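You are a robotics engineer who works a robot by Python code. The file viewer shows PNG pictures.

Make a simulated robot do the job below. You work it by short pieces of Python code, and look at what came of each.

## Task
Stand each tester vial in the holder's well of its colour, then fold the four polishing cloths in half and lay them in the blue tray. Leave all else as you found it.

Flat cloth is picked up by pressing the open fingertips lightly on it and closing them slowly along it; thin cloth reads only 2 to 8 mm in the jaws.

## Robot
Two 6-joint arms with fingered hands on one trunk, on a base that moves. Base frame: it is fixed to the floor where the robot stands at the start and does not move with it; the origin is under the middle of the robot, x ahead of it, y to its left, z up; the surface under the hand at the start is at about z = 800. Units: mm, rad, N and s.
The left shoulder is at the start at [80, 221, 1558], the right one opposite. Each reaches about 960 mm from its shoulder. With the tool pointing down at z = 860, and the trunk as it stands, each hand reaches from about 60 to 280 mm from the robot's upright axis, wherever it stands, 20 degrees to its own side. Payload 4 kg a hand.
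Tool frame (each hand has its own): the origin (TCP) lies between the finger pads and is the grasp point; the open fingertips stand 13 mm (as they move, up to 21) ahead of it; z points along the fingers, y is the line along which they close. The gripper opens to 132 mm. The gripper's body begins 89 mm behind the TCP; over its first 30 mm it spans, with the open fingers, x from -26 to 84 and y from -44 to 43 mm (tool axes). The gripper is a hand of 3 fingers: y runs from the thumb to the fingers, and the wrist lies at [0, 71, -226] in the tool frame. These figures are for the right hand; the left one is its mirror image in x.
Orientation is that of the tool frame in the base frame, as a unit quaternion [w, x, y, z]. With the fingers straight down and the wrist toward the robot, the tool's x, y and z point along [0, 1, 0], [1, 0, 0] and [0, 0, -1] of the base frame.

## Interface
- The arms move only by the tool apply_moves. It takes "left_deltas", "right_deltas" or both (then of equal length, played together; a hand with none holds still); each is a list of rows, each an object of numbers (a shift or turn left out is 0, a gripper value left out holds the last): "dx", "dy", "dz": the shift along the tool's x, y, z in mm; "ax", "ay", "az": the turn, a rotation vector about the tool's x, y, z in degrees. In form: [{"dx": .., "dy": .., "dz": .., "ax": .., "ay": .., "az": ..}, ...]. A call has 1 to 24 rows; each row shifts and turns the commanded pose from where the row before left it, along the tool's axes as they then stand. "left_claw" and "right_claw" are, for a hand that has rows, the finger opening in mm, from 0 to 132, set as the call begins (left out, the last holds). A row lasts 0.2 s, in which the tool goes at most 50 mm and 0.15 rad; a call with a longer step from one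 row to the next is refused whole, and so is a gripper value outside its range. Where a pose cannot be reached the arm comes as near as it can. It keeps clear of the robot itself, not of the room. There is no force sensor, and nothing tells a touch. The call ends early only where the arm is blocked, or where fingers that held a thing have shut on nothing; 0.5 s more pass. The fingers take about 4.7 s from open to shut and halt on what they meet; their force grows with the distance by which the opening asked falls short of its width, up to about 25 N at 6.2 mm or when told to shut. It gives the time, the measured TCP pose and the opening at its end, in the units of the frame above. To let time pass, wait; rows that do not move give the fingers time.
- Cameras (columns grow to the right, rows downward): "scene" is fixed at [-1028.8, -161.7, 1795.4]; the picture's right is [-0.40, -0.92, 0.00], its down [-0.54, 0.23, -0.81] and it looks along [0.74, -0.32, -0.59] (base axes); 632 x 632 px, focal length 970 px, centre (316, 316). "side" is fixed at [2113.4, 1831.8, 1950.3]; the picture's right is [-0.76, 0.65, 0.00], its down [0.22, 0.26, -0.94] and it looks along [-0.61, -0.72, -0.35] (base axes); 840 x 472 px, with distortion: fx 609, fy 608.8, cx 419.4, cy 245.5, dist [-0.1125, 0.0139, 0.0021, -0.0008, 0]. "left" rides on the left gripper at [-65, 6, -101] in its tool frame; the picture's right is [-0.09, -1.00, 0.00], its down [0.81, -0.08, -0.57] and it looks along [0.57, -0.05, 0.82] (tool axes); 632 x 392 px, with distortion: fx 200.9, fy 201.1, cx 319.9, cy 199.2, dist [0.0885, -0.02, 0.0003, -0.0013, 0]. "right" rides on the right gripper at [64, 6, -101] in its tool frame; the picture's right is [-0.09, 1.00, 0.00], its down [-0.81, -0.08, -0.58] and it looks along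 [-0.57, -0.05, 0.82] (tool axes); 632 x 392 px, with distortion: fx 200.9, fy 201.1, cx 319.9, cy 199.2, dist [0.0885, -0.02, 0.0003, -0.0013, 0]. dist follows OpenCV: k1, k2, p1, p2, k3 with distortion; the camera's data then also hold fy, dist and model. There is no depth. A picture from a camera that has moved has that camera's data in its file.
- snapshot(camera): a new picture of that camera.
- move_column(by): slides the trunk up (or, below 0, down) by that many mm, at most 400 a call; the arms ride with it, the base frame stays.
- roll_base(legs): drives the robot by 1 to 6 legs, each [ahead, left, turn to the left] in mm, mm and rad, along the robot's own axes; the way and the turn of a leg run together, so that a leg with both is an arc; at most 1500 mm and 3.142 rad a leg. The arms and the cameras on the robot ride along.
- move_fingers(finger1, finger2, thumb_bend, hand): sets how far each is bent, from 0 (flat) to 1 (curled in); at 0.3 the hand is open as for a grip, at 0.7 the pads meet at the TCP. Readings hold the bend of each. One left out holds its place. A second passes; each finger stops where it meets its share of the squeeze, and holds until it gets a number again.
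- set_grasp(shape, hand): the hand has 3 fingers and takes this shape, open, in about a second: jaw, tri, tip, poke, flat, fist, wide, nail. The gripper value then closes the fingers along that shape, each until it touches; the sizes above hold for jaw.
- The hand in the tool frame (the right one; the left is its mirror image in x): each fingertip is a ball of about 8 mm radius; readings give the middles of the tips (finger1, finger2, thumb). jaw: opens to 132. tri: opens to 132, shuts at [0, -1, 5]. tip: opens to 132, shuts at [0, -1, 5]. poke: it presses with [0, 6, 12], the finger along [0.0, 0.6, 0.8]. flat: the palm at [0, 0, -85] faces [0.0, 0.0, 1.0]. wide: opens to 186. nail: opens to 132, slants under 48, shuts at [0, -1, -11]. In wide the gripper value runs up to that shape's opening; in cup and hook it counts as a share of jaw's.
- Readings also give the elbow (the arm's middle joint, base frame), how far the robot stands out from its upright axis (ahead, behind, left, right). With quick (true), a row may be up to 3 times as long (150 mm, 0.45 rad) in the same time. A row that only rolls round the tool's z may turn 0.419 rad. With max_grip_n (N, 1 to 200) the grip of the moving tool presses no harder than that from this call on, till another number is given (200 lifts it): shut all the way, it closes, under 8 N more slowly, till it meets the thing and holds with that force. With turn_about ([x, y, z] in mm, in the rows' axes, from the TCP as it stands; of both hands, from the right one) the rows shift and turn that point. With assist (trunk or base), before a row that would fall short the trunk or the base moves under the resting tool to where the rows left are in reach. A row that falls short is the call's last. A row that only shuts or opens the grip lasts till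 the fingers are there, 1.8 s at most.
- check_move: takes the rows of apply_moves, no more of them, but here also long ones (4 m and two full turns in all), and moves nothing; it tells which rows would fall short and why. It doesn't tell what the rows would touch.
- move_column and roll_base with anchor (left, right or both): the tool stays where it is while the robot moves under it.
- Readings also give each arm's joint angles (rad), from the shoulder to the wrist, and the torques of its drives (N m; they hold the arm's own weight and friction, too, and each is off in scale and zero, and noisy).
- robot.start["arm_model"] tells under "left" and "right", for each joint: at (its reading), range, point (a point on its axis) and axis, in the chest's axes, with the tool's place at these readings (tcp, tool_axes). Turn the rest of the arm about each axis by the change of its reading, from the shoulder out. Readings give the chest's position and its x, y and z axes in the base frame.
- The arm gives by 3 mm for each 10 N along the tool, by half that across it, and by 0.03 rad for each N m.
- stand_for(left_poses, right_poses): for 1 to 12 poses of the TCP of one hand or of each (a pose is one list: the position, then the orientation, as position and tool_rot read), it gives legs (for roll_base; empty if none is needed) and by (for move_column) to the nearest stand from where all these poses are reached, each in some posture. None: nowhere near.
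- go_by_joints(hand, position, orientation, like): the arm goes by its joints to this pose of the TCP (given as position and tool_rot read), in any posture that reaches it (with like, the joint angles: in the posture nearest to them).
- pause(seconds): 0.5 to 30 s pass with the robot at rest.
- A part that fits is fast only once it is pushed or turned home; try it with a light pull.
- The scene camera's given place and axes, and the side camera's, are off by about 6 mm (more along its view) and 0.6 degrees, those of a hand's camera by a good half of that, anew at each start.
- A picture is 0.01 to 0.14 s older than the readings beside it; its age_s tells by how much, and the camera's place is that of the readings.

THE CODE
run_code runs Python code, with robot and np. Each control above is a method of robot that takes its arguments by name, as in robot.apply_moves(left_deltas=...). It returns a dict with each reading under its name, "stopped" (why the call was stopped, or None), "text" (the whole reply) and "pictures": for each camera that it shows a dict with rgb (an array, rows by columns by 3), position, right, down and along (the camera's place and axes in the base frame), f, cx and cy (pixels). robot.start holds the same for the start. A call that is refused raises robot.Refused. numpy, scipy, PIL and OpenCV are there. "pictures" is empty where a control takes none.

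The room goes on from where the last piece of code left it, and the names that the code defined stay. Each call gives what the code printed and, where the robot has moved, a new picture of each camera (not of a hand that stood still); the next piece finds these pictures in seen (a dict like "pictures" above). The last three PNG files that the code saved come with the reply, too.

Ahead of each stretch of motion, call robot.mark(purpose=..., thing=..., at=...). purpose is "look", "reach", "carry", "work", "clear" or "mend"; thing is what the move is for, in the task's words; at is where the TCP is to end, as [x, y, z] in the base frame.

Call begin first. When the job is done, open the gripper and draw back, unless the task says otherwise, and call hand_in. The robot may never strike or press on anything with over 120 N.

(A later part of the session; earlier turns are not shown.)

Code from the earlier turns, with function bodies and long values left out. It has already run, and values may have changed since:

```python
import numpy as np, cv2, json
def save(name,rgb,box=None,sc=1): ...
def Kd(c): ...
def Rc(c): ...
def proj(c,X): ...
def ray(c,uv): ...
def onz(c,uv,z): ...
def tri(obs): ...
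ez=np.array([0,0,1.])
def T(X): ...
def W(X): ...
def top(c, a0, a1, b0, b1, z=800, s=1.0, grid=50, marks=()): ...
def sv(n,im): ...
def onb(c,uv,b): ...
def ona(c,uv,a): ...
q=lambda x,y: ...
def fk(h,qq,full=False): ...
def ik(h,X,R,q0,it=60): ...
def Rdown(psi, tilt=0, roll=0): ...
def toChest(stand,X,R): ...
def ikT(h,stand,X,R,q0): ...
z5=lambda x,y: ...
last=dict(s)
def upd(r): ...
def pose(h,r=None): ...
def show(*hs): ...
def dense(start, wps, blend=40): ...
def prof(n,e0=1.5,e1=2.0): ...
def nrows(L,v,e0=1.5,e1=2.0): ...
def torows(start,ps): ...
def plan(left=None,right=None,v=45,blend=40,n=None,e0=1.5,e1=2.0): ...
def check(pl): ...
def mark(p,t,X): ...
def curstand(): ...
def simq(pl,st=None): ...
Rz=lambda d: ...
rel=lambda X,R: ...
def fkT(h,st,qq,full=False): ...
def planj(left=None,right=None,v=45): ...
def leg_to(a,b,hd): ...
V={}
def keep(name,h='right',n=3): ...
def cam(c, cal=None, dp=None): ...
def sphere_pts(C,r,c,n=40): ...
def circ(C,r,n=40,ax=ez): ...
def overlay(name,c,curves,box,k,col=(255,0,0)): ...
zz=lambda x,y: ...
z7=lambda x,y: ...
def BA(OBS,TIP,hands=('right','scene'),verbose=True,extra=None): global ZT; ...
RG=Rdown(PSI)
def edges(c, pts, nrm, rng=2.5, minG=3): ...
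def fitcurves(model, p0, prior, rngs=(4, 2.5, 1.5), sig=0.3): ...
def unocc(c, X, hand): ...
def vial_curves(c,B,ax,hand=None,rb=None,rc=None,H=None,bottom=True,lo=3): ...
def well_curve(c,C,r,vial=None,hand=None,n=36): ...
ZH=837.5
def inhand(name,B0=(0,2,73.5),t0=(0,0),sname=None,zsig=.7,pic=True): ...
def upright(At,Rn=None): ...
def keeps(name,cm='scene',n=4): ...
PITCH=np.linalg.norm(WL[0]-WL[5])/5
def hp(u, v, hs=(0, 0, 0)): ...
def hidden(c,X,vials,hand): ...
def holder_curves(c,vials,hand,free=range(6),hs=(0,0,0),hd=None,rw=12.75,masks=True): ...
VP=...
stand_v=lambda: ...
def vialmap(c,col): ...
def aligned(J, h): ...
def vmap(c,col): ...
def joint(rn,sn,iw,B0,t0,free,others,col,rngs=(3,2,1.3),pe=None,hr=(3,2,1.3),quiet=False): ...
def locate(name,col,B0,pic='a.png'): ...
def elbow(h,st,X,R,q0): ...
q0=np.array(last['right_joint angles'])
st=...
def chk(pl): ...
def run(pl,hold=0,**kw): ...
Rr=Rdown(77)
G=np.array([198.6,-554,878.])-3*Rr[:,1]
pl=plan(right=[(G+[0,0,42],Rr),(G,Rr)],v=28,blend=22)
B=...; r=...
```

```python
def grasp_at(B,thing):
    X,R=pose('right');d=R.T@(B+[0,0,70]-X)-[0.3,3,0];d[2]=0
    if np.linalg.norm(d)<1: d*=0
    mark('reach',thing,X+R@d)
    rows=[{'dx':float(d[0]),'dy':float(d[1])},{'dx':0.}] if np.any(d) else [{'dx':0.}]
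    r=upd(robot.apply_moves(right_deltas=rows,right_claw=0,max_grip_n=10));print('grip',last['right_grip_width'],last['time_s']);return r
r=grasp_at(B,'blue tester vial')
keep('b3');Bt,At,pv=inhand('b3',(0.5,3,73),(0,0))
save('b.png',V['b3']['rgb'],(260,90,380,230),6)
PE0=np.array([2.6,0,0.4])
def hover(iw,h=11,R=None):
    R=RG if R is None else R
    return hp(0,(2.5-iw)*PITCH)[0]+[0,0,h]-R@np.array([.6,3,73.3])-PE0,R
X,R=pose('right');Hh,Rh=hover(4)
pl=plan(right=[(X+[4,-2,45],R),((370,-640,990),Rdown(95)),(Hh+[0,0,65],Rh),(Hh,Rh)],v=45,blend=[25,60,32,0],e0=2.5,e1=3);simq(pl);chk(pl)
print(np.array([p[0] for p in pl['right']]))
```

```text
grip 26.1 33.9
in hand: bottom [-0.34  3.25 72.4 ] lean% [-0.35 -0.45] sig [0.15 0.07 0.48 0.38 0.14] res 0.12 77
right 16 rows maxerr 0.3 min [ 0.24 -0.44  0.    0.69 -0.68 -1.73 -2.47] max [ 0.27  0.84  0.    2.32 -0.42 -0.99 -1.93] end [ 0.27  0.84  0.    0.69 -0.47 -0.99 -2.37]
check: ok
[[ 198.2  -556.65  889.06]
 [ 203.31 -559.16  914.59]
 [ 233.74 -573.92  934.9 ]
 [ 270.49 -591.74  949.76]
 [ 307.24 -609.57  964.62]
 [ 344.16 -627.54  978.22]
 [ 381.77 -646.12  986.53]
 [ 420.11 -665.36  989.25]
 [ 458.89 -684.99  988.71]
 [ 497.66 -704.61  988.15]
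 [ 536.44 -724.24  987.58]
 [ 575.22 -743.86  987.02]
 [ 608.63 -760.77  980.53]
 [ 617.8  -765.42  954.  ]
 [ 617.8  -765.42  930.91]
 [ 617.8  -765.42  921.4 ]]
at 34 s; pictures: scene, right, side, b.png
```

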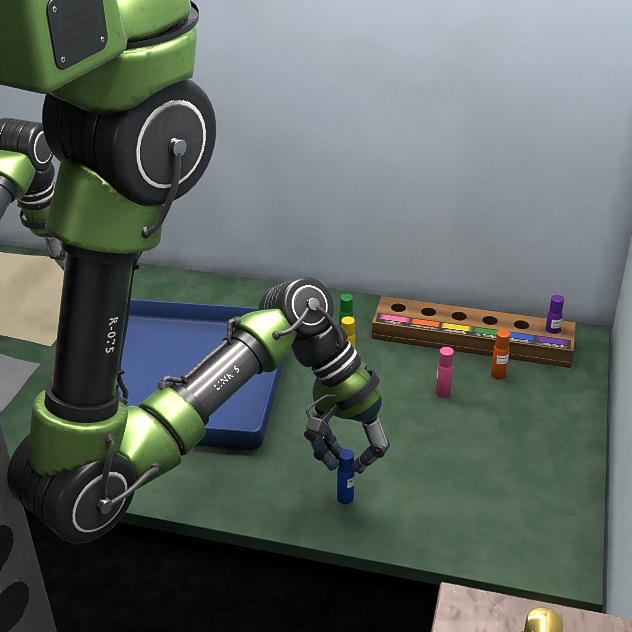

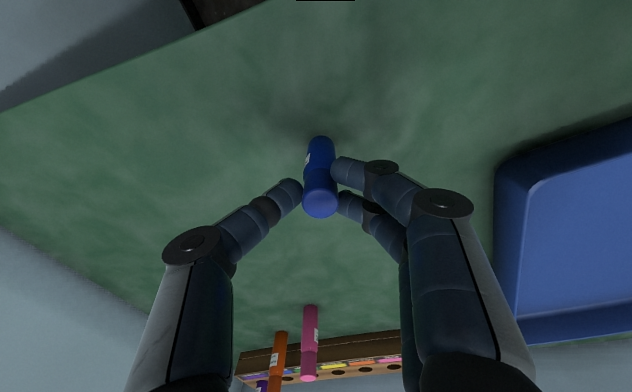

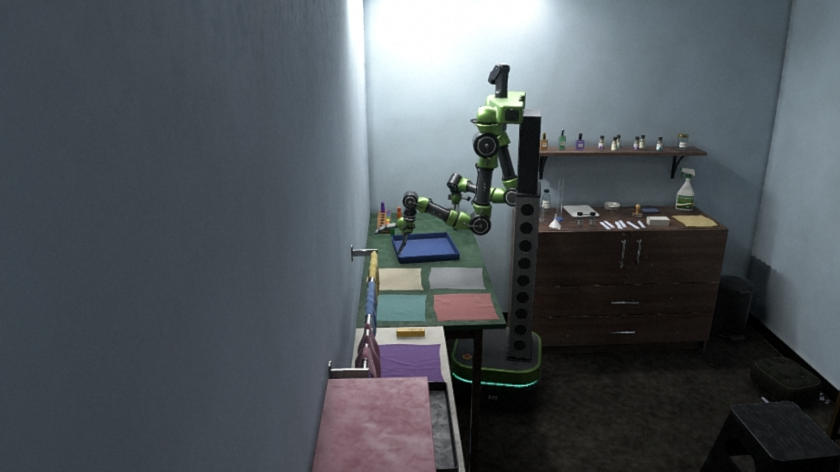

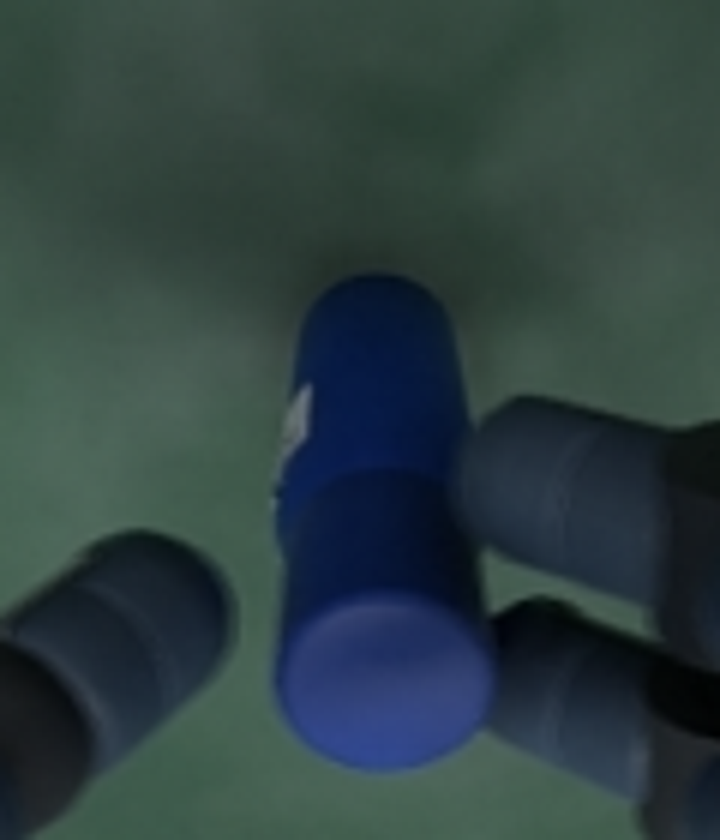

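```python
r=upd(robot.apply_moves(right_deltas=[{'dx':0.}]*3,right_claw=0));print('grip',last['right_grip_width'],last['time_s'])
keep('b3');Bt,At,pv=inhand('b3',(0.5,3,72.5),(0,0))
others=lambda ex:[(b,ez) for n,b in VP.items() if n!=ex]
VP['purple']=np.r_[hp(0,-2.5*PITCH)[0][:2],817.5]
if 10<last['right_grip_width']<18:
    X,R=pose('right');Hh,Rh=hover(4)
    pl=plan(right=[(X+[4,-2,45],R),((370,-640,990),Rdown(95)),(Hh+[0,0,65],Rh),(Hh,Rh)],v=45,blend=[25,60,32,0],e0=2.5,e1=3)
    mark('carry','blue tester vial',Hh-[0,0,30])
    r=run(pl);show('right');keep('b4');keeps('sb4')
    J=joint('b4','sb4',4,Bt,(0,0),range(5),others('blue'),'blue',rngs=(4,3,2,1.3),hr=(4,3,2,1.3))
```

```text
grip 14.2 35.2
in hand: bottom [ 0.54 -0.44 72.33] lean% [-1.37  2.1 ] sig [0.14 0.07 0.4  0.31 0.16] res 0.08 65
right T [ 617.63 -765.87  921.9 ] y [-42.1  90.7   0.4] z [   0.1    0.5 -100. ] grip 13.9 q [ 0.27  0.81  0.    0.76 -0.45 -1.02 -2.39]
t 39.8 robot [   2.64 -151.98] -13.922426884695602 chest z 1419.0
in hand [ 1.25 -1.11 72.69 -2.94  3.15] pose err [ 2.29  0.08  0.94 -0.76  2.02  0.58] holder [-0.07  0.24 -0.23] res 0.09 374
bottom-well [ 0.48 -4.3  12.5 ] lean% [1.41 3.62]
at 40 s; pictures: scene, right, side, a.png
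```

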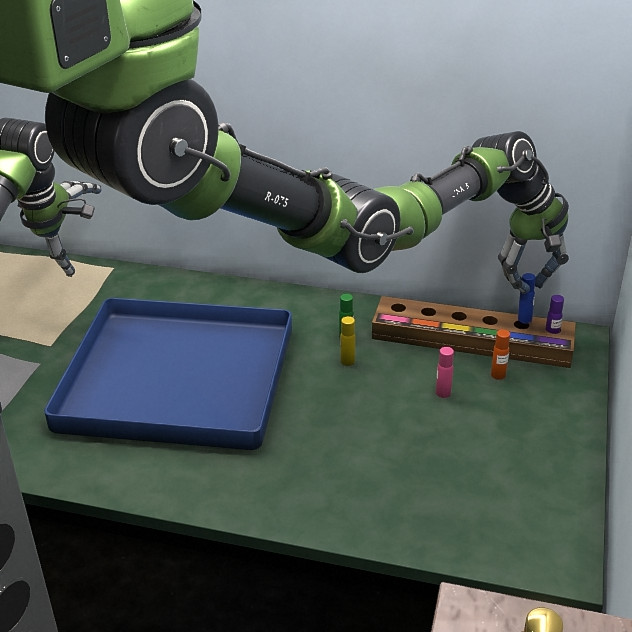

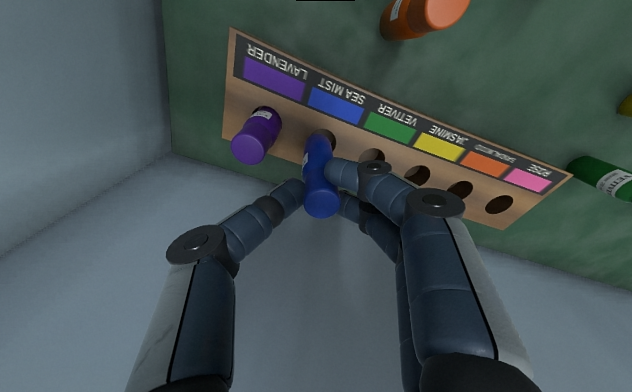

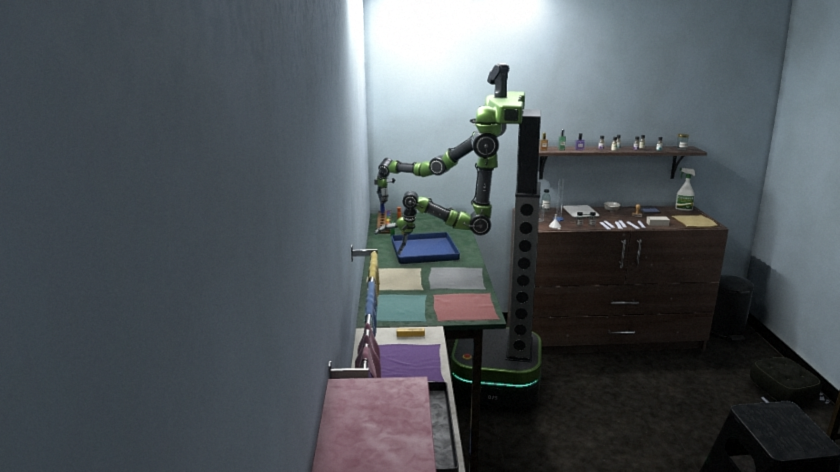

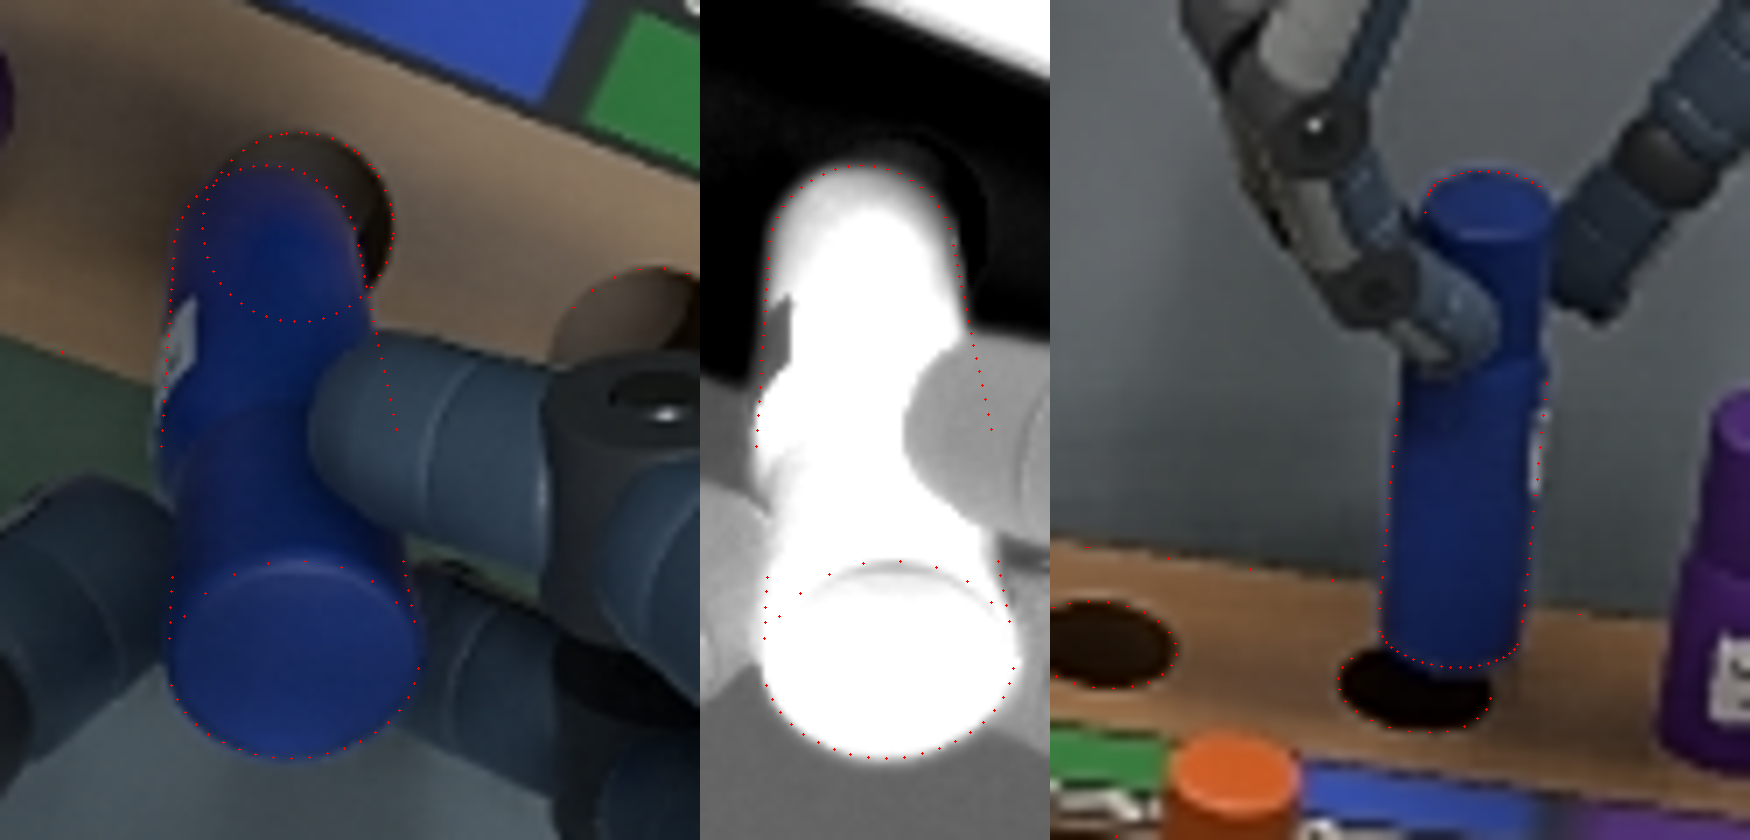

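```python
def measure(tag,iw,col,J):
    keep(tag);keeps('s'+tag)
    return joint(tag,'s'+tag,iw,J['Bt'],J['p'][3:5],range(iw+1),others(col),col,rngs=(3,2,1.3),pe=J['p'][5:11])
def insert(J,thing):
    X,R=pose('right');d=-np.array([J['off'][0],J['off'][1],0]);l=np.r_[J['A'][:2],0]
    g1=(X+d+[0,0,-J['off'][2]+3.5],R);g2=(X+d-10*l+[0,0,-J['off'][2]-19.5],R)
    mark('carry',thing,g2[0])
    ps=[(X+d+[0,0,-.5*max(J['off'][2]-3.5,0)],R),g1]+[(g1[0]+(g2[0]-g1[0])*u,R) for u in(.17,.42,.68,.9,1)]
    return run({'right':ps})
r=run(plan(right=[aligned(J,6)],n=3));show('right')
J=measure('b5',4,'blue',J)
if np.linalg.norm(J['off'][:2])<1.6:
    r=insert(J,'blue tester vial');show('right');J2=measure('b6',4,'blue',J)
```

```text
right T [ 616.23 -763.54  915.4 ] y [-42.3  90.6   2.7] z [  1.7   3.8 -99.9] grip 12.2 q [ 0.28  0.81  0.    0.75 -0.41 -1.01 -2.4 ]
t 40.9 robot [   2.64 -151.98] -13.922426884695602 chest z 1418.9
in hand [ 1.43  0.65 74.17 -4.09 -0.78] pose err [ 2.53  0.47  1.36 -1.24  3.97 -0.  ] holder [-0.07  0.3  -0.21] res 0.10 361
bottom-well [-0.77  2.19  4.85] lean% [ 2.77 -2.67]
at 41 s; pictures: scene, right, side, a.png
```

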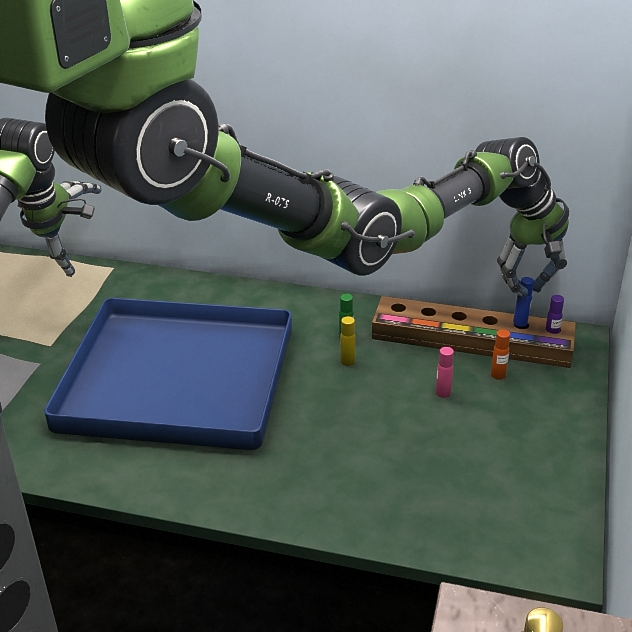

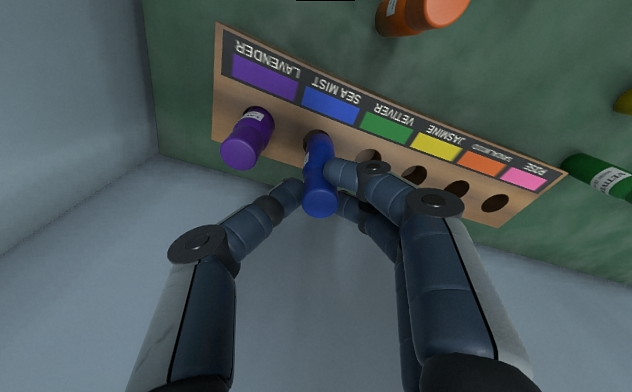

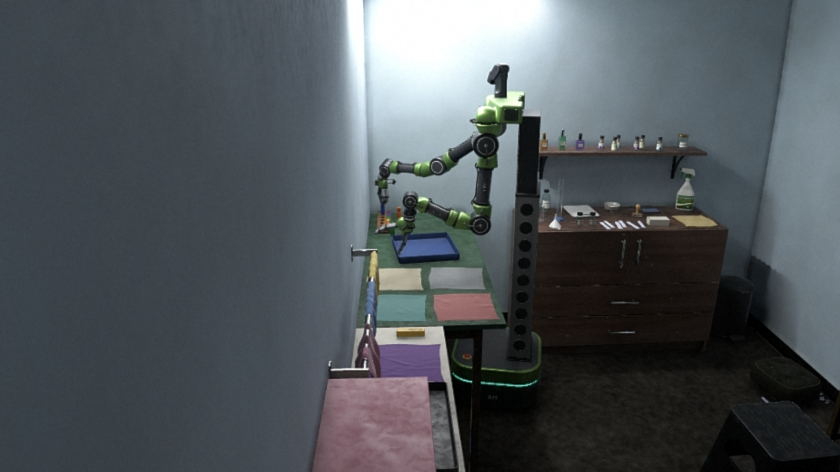

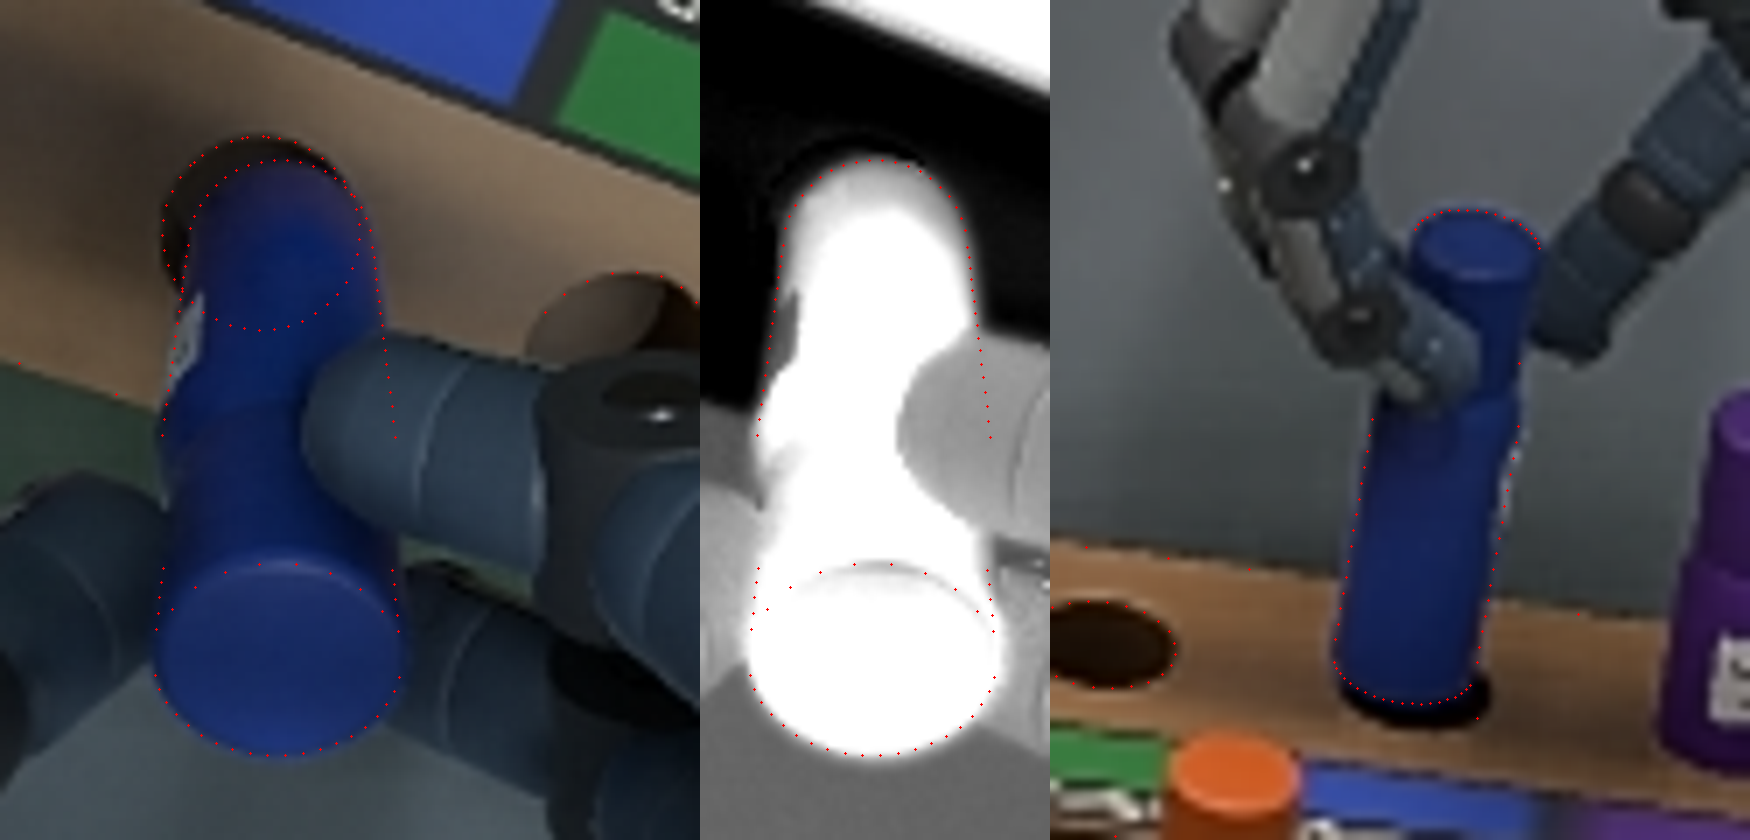

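```python
def insert(J,thing):
    X,R=pose('right');d=-np.array([J['off'][0],J['off'][1],0]);l=np.r_[J['A'][:2],0];h=J['off'][2]
    g1=(X+d+[0,0,-h+min(h,4.2)],R);g2=(X+d-10*l+[0,0,-h-19.5],R)
    mark('carry',thing,g2[0])
    ps=[(X+d+[0,0,-.5*max(h-4.2,0)],R),g1]+[(g1[0]+(g2[0]-g1[0])*u,R) for u in(.12,.36,.64,.88,1)]
    return run({'right':ps})
r=insert(J,'blue tester vial');show('right');J2=measure('b6',4,'blue',J)
```

```text
right T [ 617.25 -766.03  891.1 ] y [-42.3  90.6   2.7] z [  1.7   3.8 -99.9] grip 13.5 q [ 0.29  0.84  0.    0.61 -0.44 -0.91 -2.35]
t 42.8 robot [   2.64 -151.98] -13.922426884695602 chest z 1419.0
in hand [ 0.36  1.28 72.26 -1.19 -0.56] pose err [ 2.17 -0.39  0.81  1.23  1.87  0.43] holder [-0.06  0.23 -0.1 ] res 0.09 313
bottom-well [  0.91   0.31 -17.85] lean% [-0.16 -3.94]
at 43 s; pictures: scene, right, side, a.png
```

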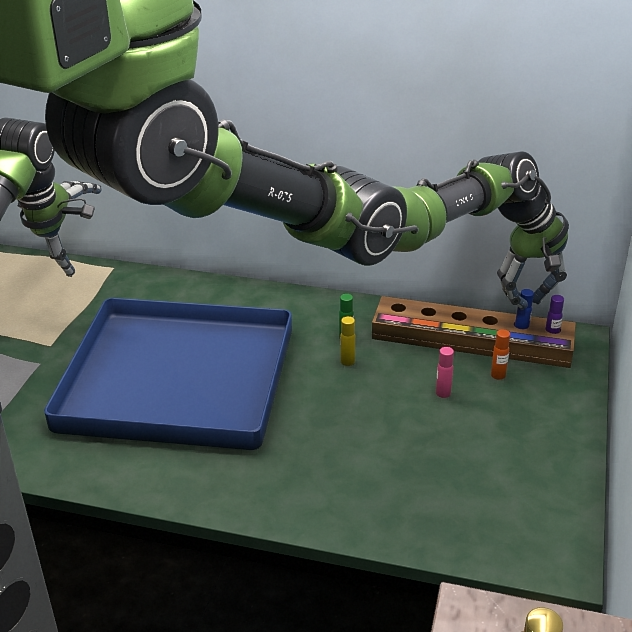

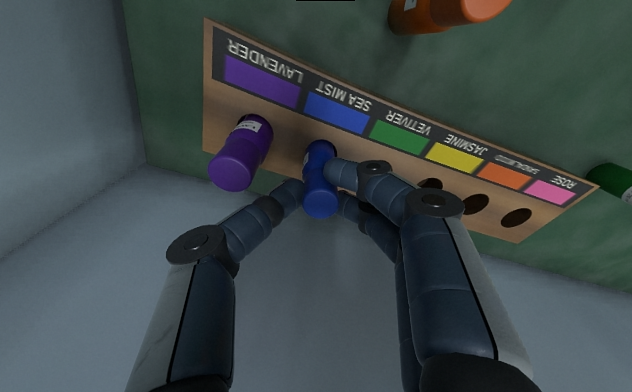

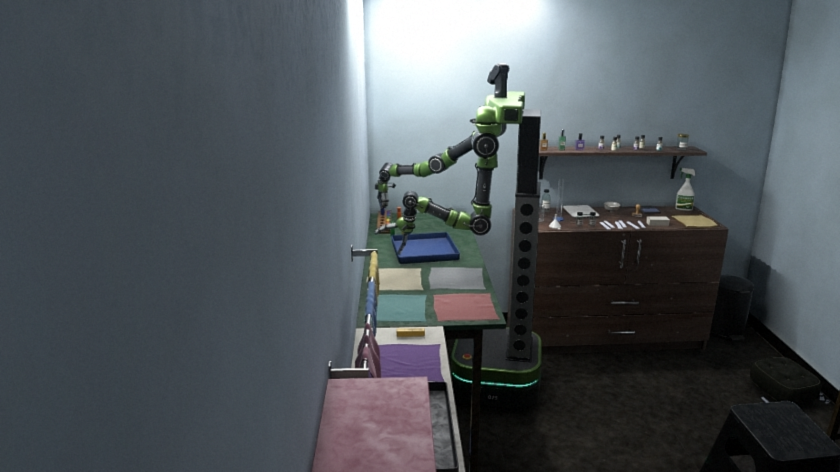

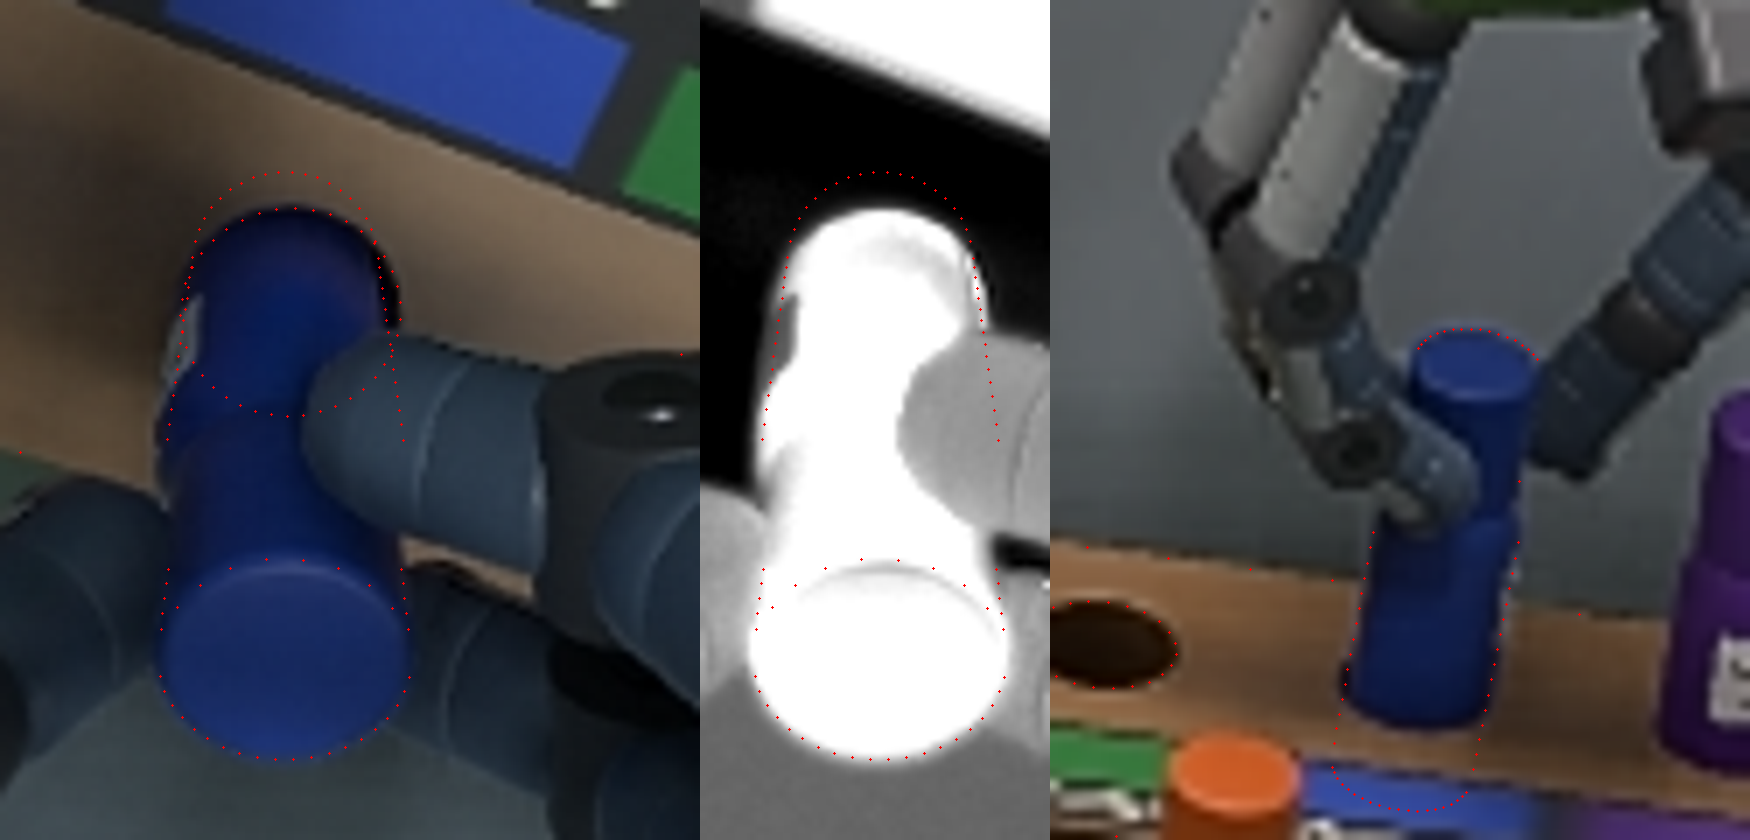

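```python
def seated(sn,iw):
    S=cam(V[sn]);C=hp(0,(2.5-iw)*PITCH,(-.05,.25,0))[0]
    p,sg,e,n=fitcurves(lambda p:[vial_curves(S,np.array([C[0],C[1]+p[1],p[0]]),np.array([0,p[2]/100,1]),bottom=False,lo=30)],[817,0,0],lambda p:np.zeros(0),rngs=(2.5,1.5));print('well',iw,'foot ring under the mouth %.1f'%(ZH-p[0]),'side',p[1:],sg);return p
seated('sb5',5)
def next_vial(prev,col,off=(-1.5,0)):
    X,R=pose('right');mark('clear',prev+' tester vial',X+[0,0,45])
    r=upd(robot.apply_moves(right_deltas=[{'dx':0}],right_claw=35));print('grip',last['right_grip_width'])
    if last['right_grip_width']<30: return None
    G=np.array([VP[col][0]+off[0],VP[col][1]+off[1],878.])-2.2*RG[:,1]
    pl=plan(right=[(np.r_[X[:2],950],R),(np.r_[G[:2],946],RG),(G,RG)],v=40,blend=[24,28,0],e0=2.5,e1=3);simq(pl)
    if not chk(pl): return None
    mark('reach',col+' tester vial',G)
    r=run(pl,right_claw=42);show('right');keep(col+'1');keeps('s'+col+'1')
    B=locate(col+'1',col,VP[col]+[*off,0]);X,R=pose('right');print('in tool',R.T@(B+[0,0,70]-X));return B
VP['blue']=np.r_[hp(0,-1.5*PITCH)[0][:2],817.5]
B=next_vial('blue','green');seated('sgreen1',4)
```

```text
well 5 foot ring under the mouth 21.2 side [ 0.87 -0.05] [0.17 0.28 0.5 ]
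grip 34.3
right 13 rows maxerr 0.1 min [-0.19  0.35  0.    0.59 -0.61 -1.53 -2.43] max [ 0.28  0.86  0.    1.53 -0.4  -0.92 -2.07] end [-0.19  0.35  0.    1.4  -0.61 -1.41 -2.07]
check: ok
right T [ 561.52 -477.36  878.  ] y [-42.1  90.7   0.2] z [  -0.1    0.2 -100. ] grip 41.9 q [-0.19  0.34  0.    1.42 -0.61 -1.42 -2.07]
t 47.8 robot [   2.64 -151.98] -13.922426884695602 chest z 1419.0
green at [ 560.06 -477.37  804.51] expected [ 559.92 -476.29  804.3 ] res 0.20 89
in tool [1.33 0.6  3.49]
well 4 foot ring under the mouth 21.2 side [-0.11 -0.39] [0.19 0.34 0.58]
at 48 s; pictures: scene, right, side, a.png
```

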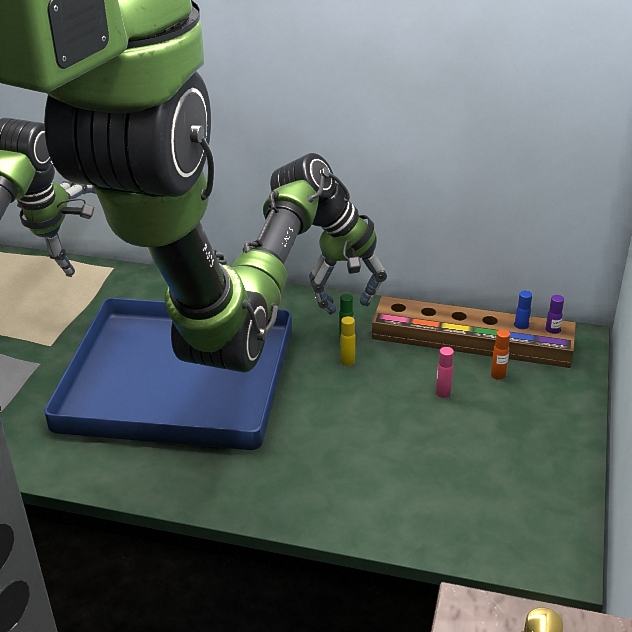

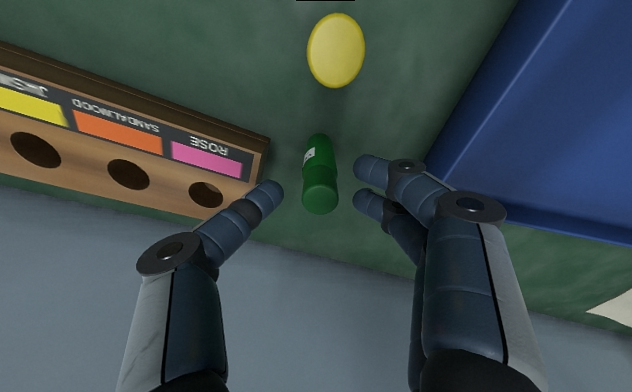

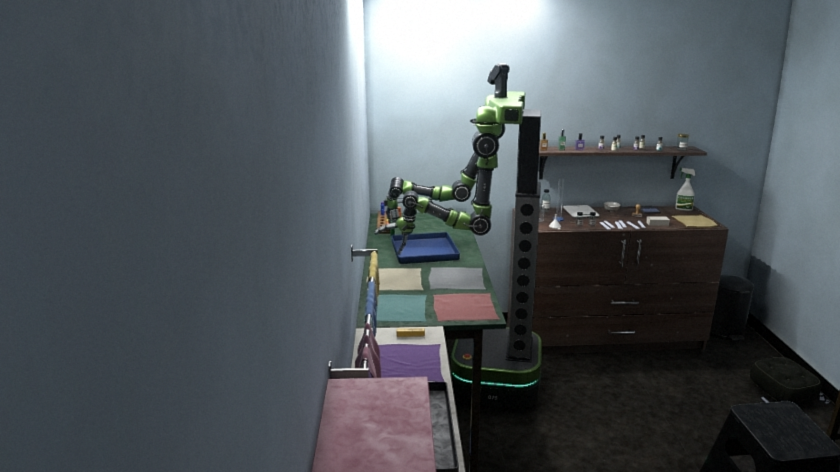

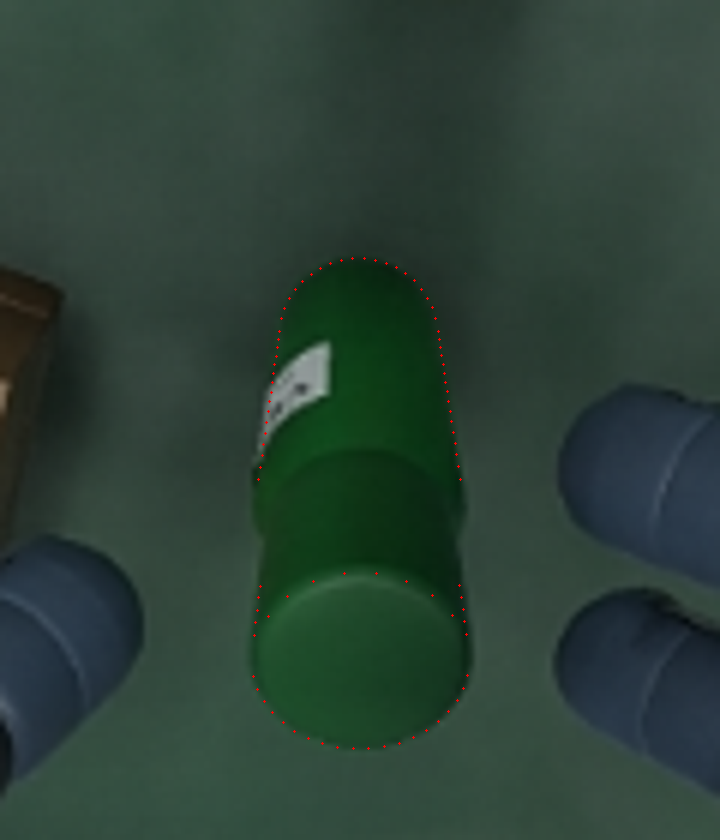

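```python
def grasp_at(B,thing):
    X,R=pose('right');d=R.T@(B+[0,0,70]-X)-[0.5,1.8,0];d[2]=0
    if np.linalg.norm(d)<1.5: d*=0
    mark('reach',thing,X+R@d)
    rows=[{'dx':float(d[0]),'dy':float(d[1])}]+[{'dx':0.}]*5 if np.any(d) else [{'dx':0.}]
    r=upd(robot.apply_moves(right_deltas=rows,right_claw=0,max_grip_n=10));print('grip',last['right_grip_width'],last['time_s']);return r
def take(B,col,iw,via=None,zc=950):
    grasp_at(B,col+' tester vial')
    if not 10<last['right_grip_width']<18: return None
    keep(col+'2');Bt,At,pv=inhand(col+'2',(0.8,1.5,73.3),(0,0))
    X,R=pose('right');Hh=hp(0,(2.5-iw)*PITCH)[0]+[0,0,9]-RG@np.array([.8,1.5,73.3])-PE0
    pl=plan(right=[(np.r_[X[:2],zc],R)]+(via or [])+[(np.r_[Hh[:2],zc+5],RG),(Hh,RG)],v=40,blend=16 if zc<960 else 25,e0=2.5,e1=3);simq(pl)
    if not chk(pl): return None
    mark('carry',col+' tester vial',Hh-[0,0,29])
    r=run(pl);show('right');keep(col+'3');keeps('s'+col+'3')
    return joint(col+'3','s'+col+'3',iw,Bt,pv[3:]*.5,range(iw+1),others(col),col,rngs=(4,3,2,1.3),hr=(4,3,2,1.3),pe=np.array([2.4,0,.8,0,2.5,.5]))
J=take(B,'green',3)
```

```text
grip 14.9 50.3
code14:46: RuntimeWarning: invalid value encountered in arccos
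  t=sgn*np.arccos(r_/d);out.append((B+hs[:,None]*ax+r_*(np.cos(t)*e1+np.sin(t)*e2),np.tile(ax,(len(hs),1))))
in hand: bottom [ 0.8  -1.55 73.66] lean% [0.13 2.93] sig [0.13 0.08 0.36 0.24 0.16] res 0.08 67
right 12 rows maxerr 0.1 min [-0.19  0.35  0.    0.9  -0.61 -1.56 -2.38] max [ 0.19  0.72  0.    1.55 -0.47 -1.11 -2.08] end [ 0.19  0.72  0.    0.9  -0.48 -1.11 -2.34]
check: ok
right T [ 617.9 -712.1  920.3] y [-42.1  90.7  -0. ] z [  -0.2   -0.1 -100. ] grip 13.9 q [ 0.19  0.7   0.    0.95 -0.48 -1.13 -2.35]
t 54.0 robot [   2.64 -151.98] -13.922426884695602 chest z 1419.0
in hand [ 0.19 -1.34 75.06 -0.35  2.66] pose err [ 3.4  -0.01  1.    0.05  8.84 -0.24] holder [-0.05  0.23  0.11] res 0.10 315
bottom-well [ 0.83 -2.77  8.2 ] lean% [0.25 2.65]
at 54 s; pictures: scene, right, side, a.png
```

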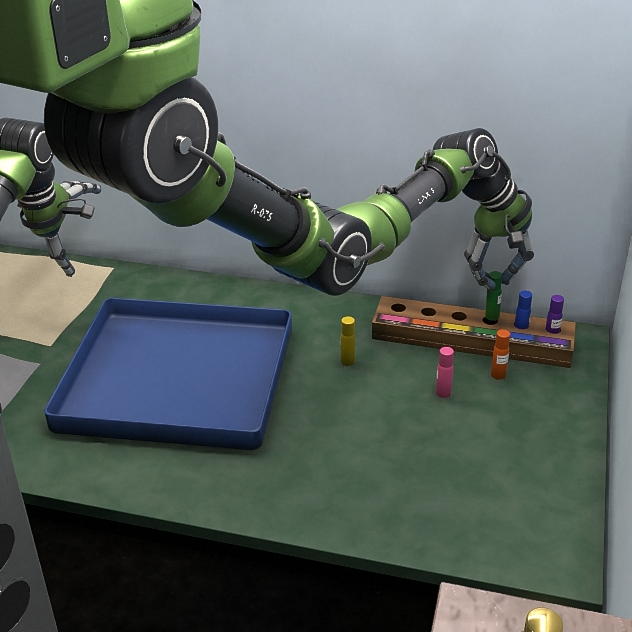

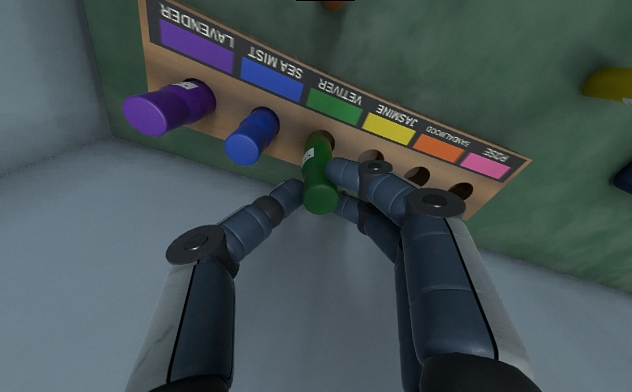

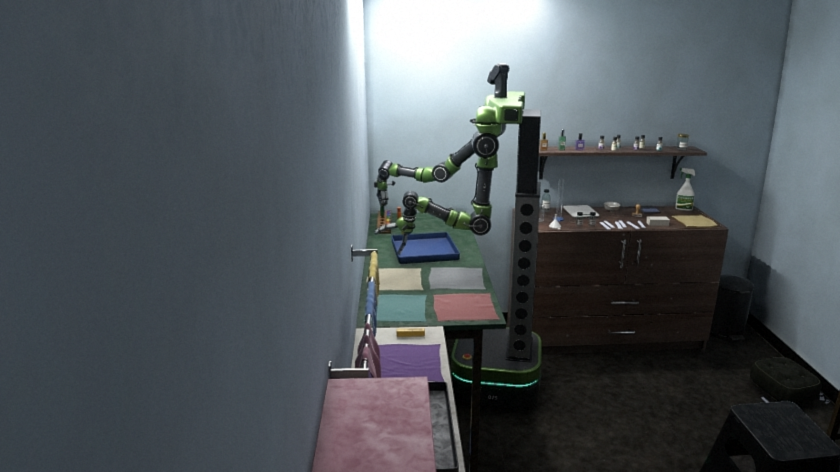

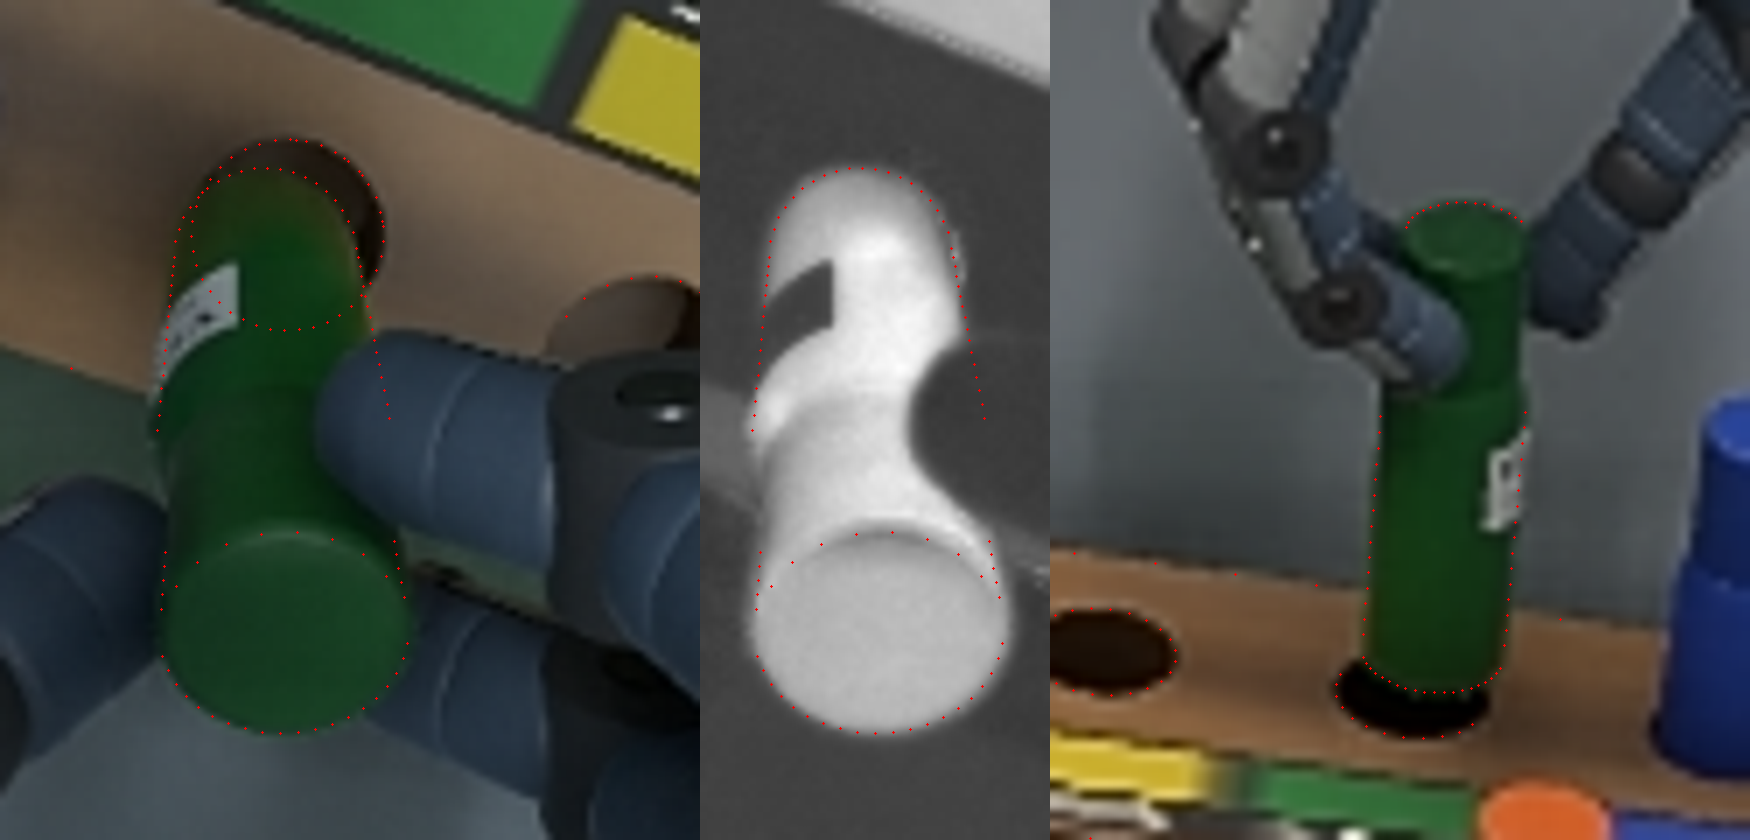

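```python
def place(J,col,iw):
    if np.linalg.norm(J['off'][:2])>1.2:
        X,R=pose('right');g=(X-J['off']+[0,0,4.8],R)
        run(plan(right=[g],n=2));J=measure(col+'4',iw,col,J)
    if np.linalg.norm(J['off'][:2])<3 and np.linalg.norm(J['A'][:2])<.07:
        insert(J,col+' tester vial');show('right');J=measure(col+'5',iw,col,J)
    return J
J=place(J,'green',3)
```

```text
in hand [ 1.19 -1.84 75.22 -1.64  3.1 ] pose err [ 3.02  0.92  1.34 -2.61  7.66 -1.45] holder [-0.02  0.29  0.42] res 0.10 295
bottom-well [-0.79 -0.36  5.1 ] lean% [1.12 3.86]
right T [ 617.78 -709.3   892.1 ] y [-42.3  90.6  -0. ] z [  -0.3   -0.2 -100. ] grip 13.9 q [ 0.19  0.71  0.    0.86 -0.5  -1.05 -2.3 ]
t 56.5 robot [   2.64 -151.98] -13.922426884695602 chest z 1419.0
in hand [ 6.19 -0.29 74.51 -7.53  1.26] pose err [ 1.69  1.1   1.1  -2.91  2.19 -2.74] holder [0.02 0.28 0.5 ] res 0.10 243
bottom-well [ -5.86  -1.23 -18.96] lean% [6.84 4.79]
at 56 s; pictures: scene, right, side, a.png
```

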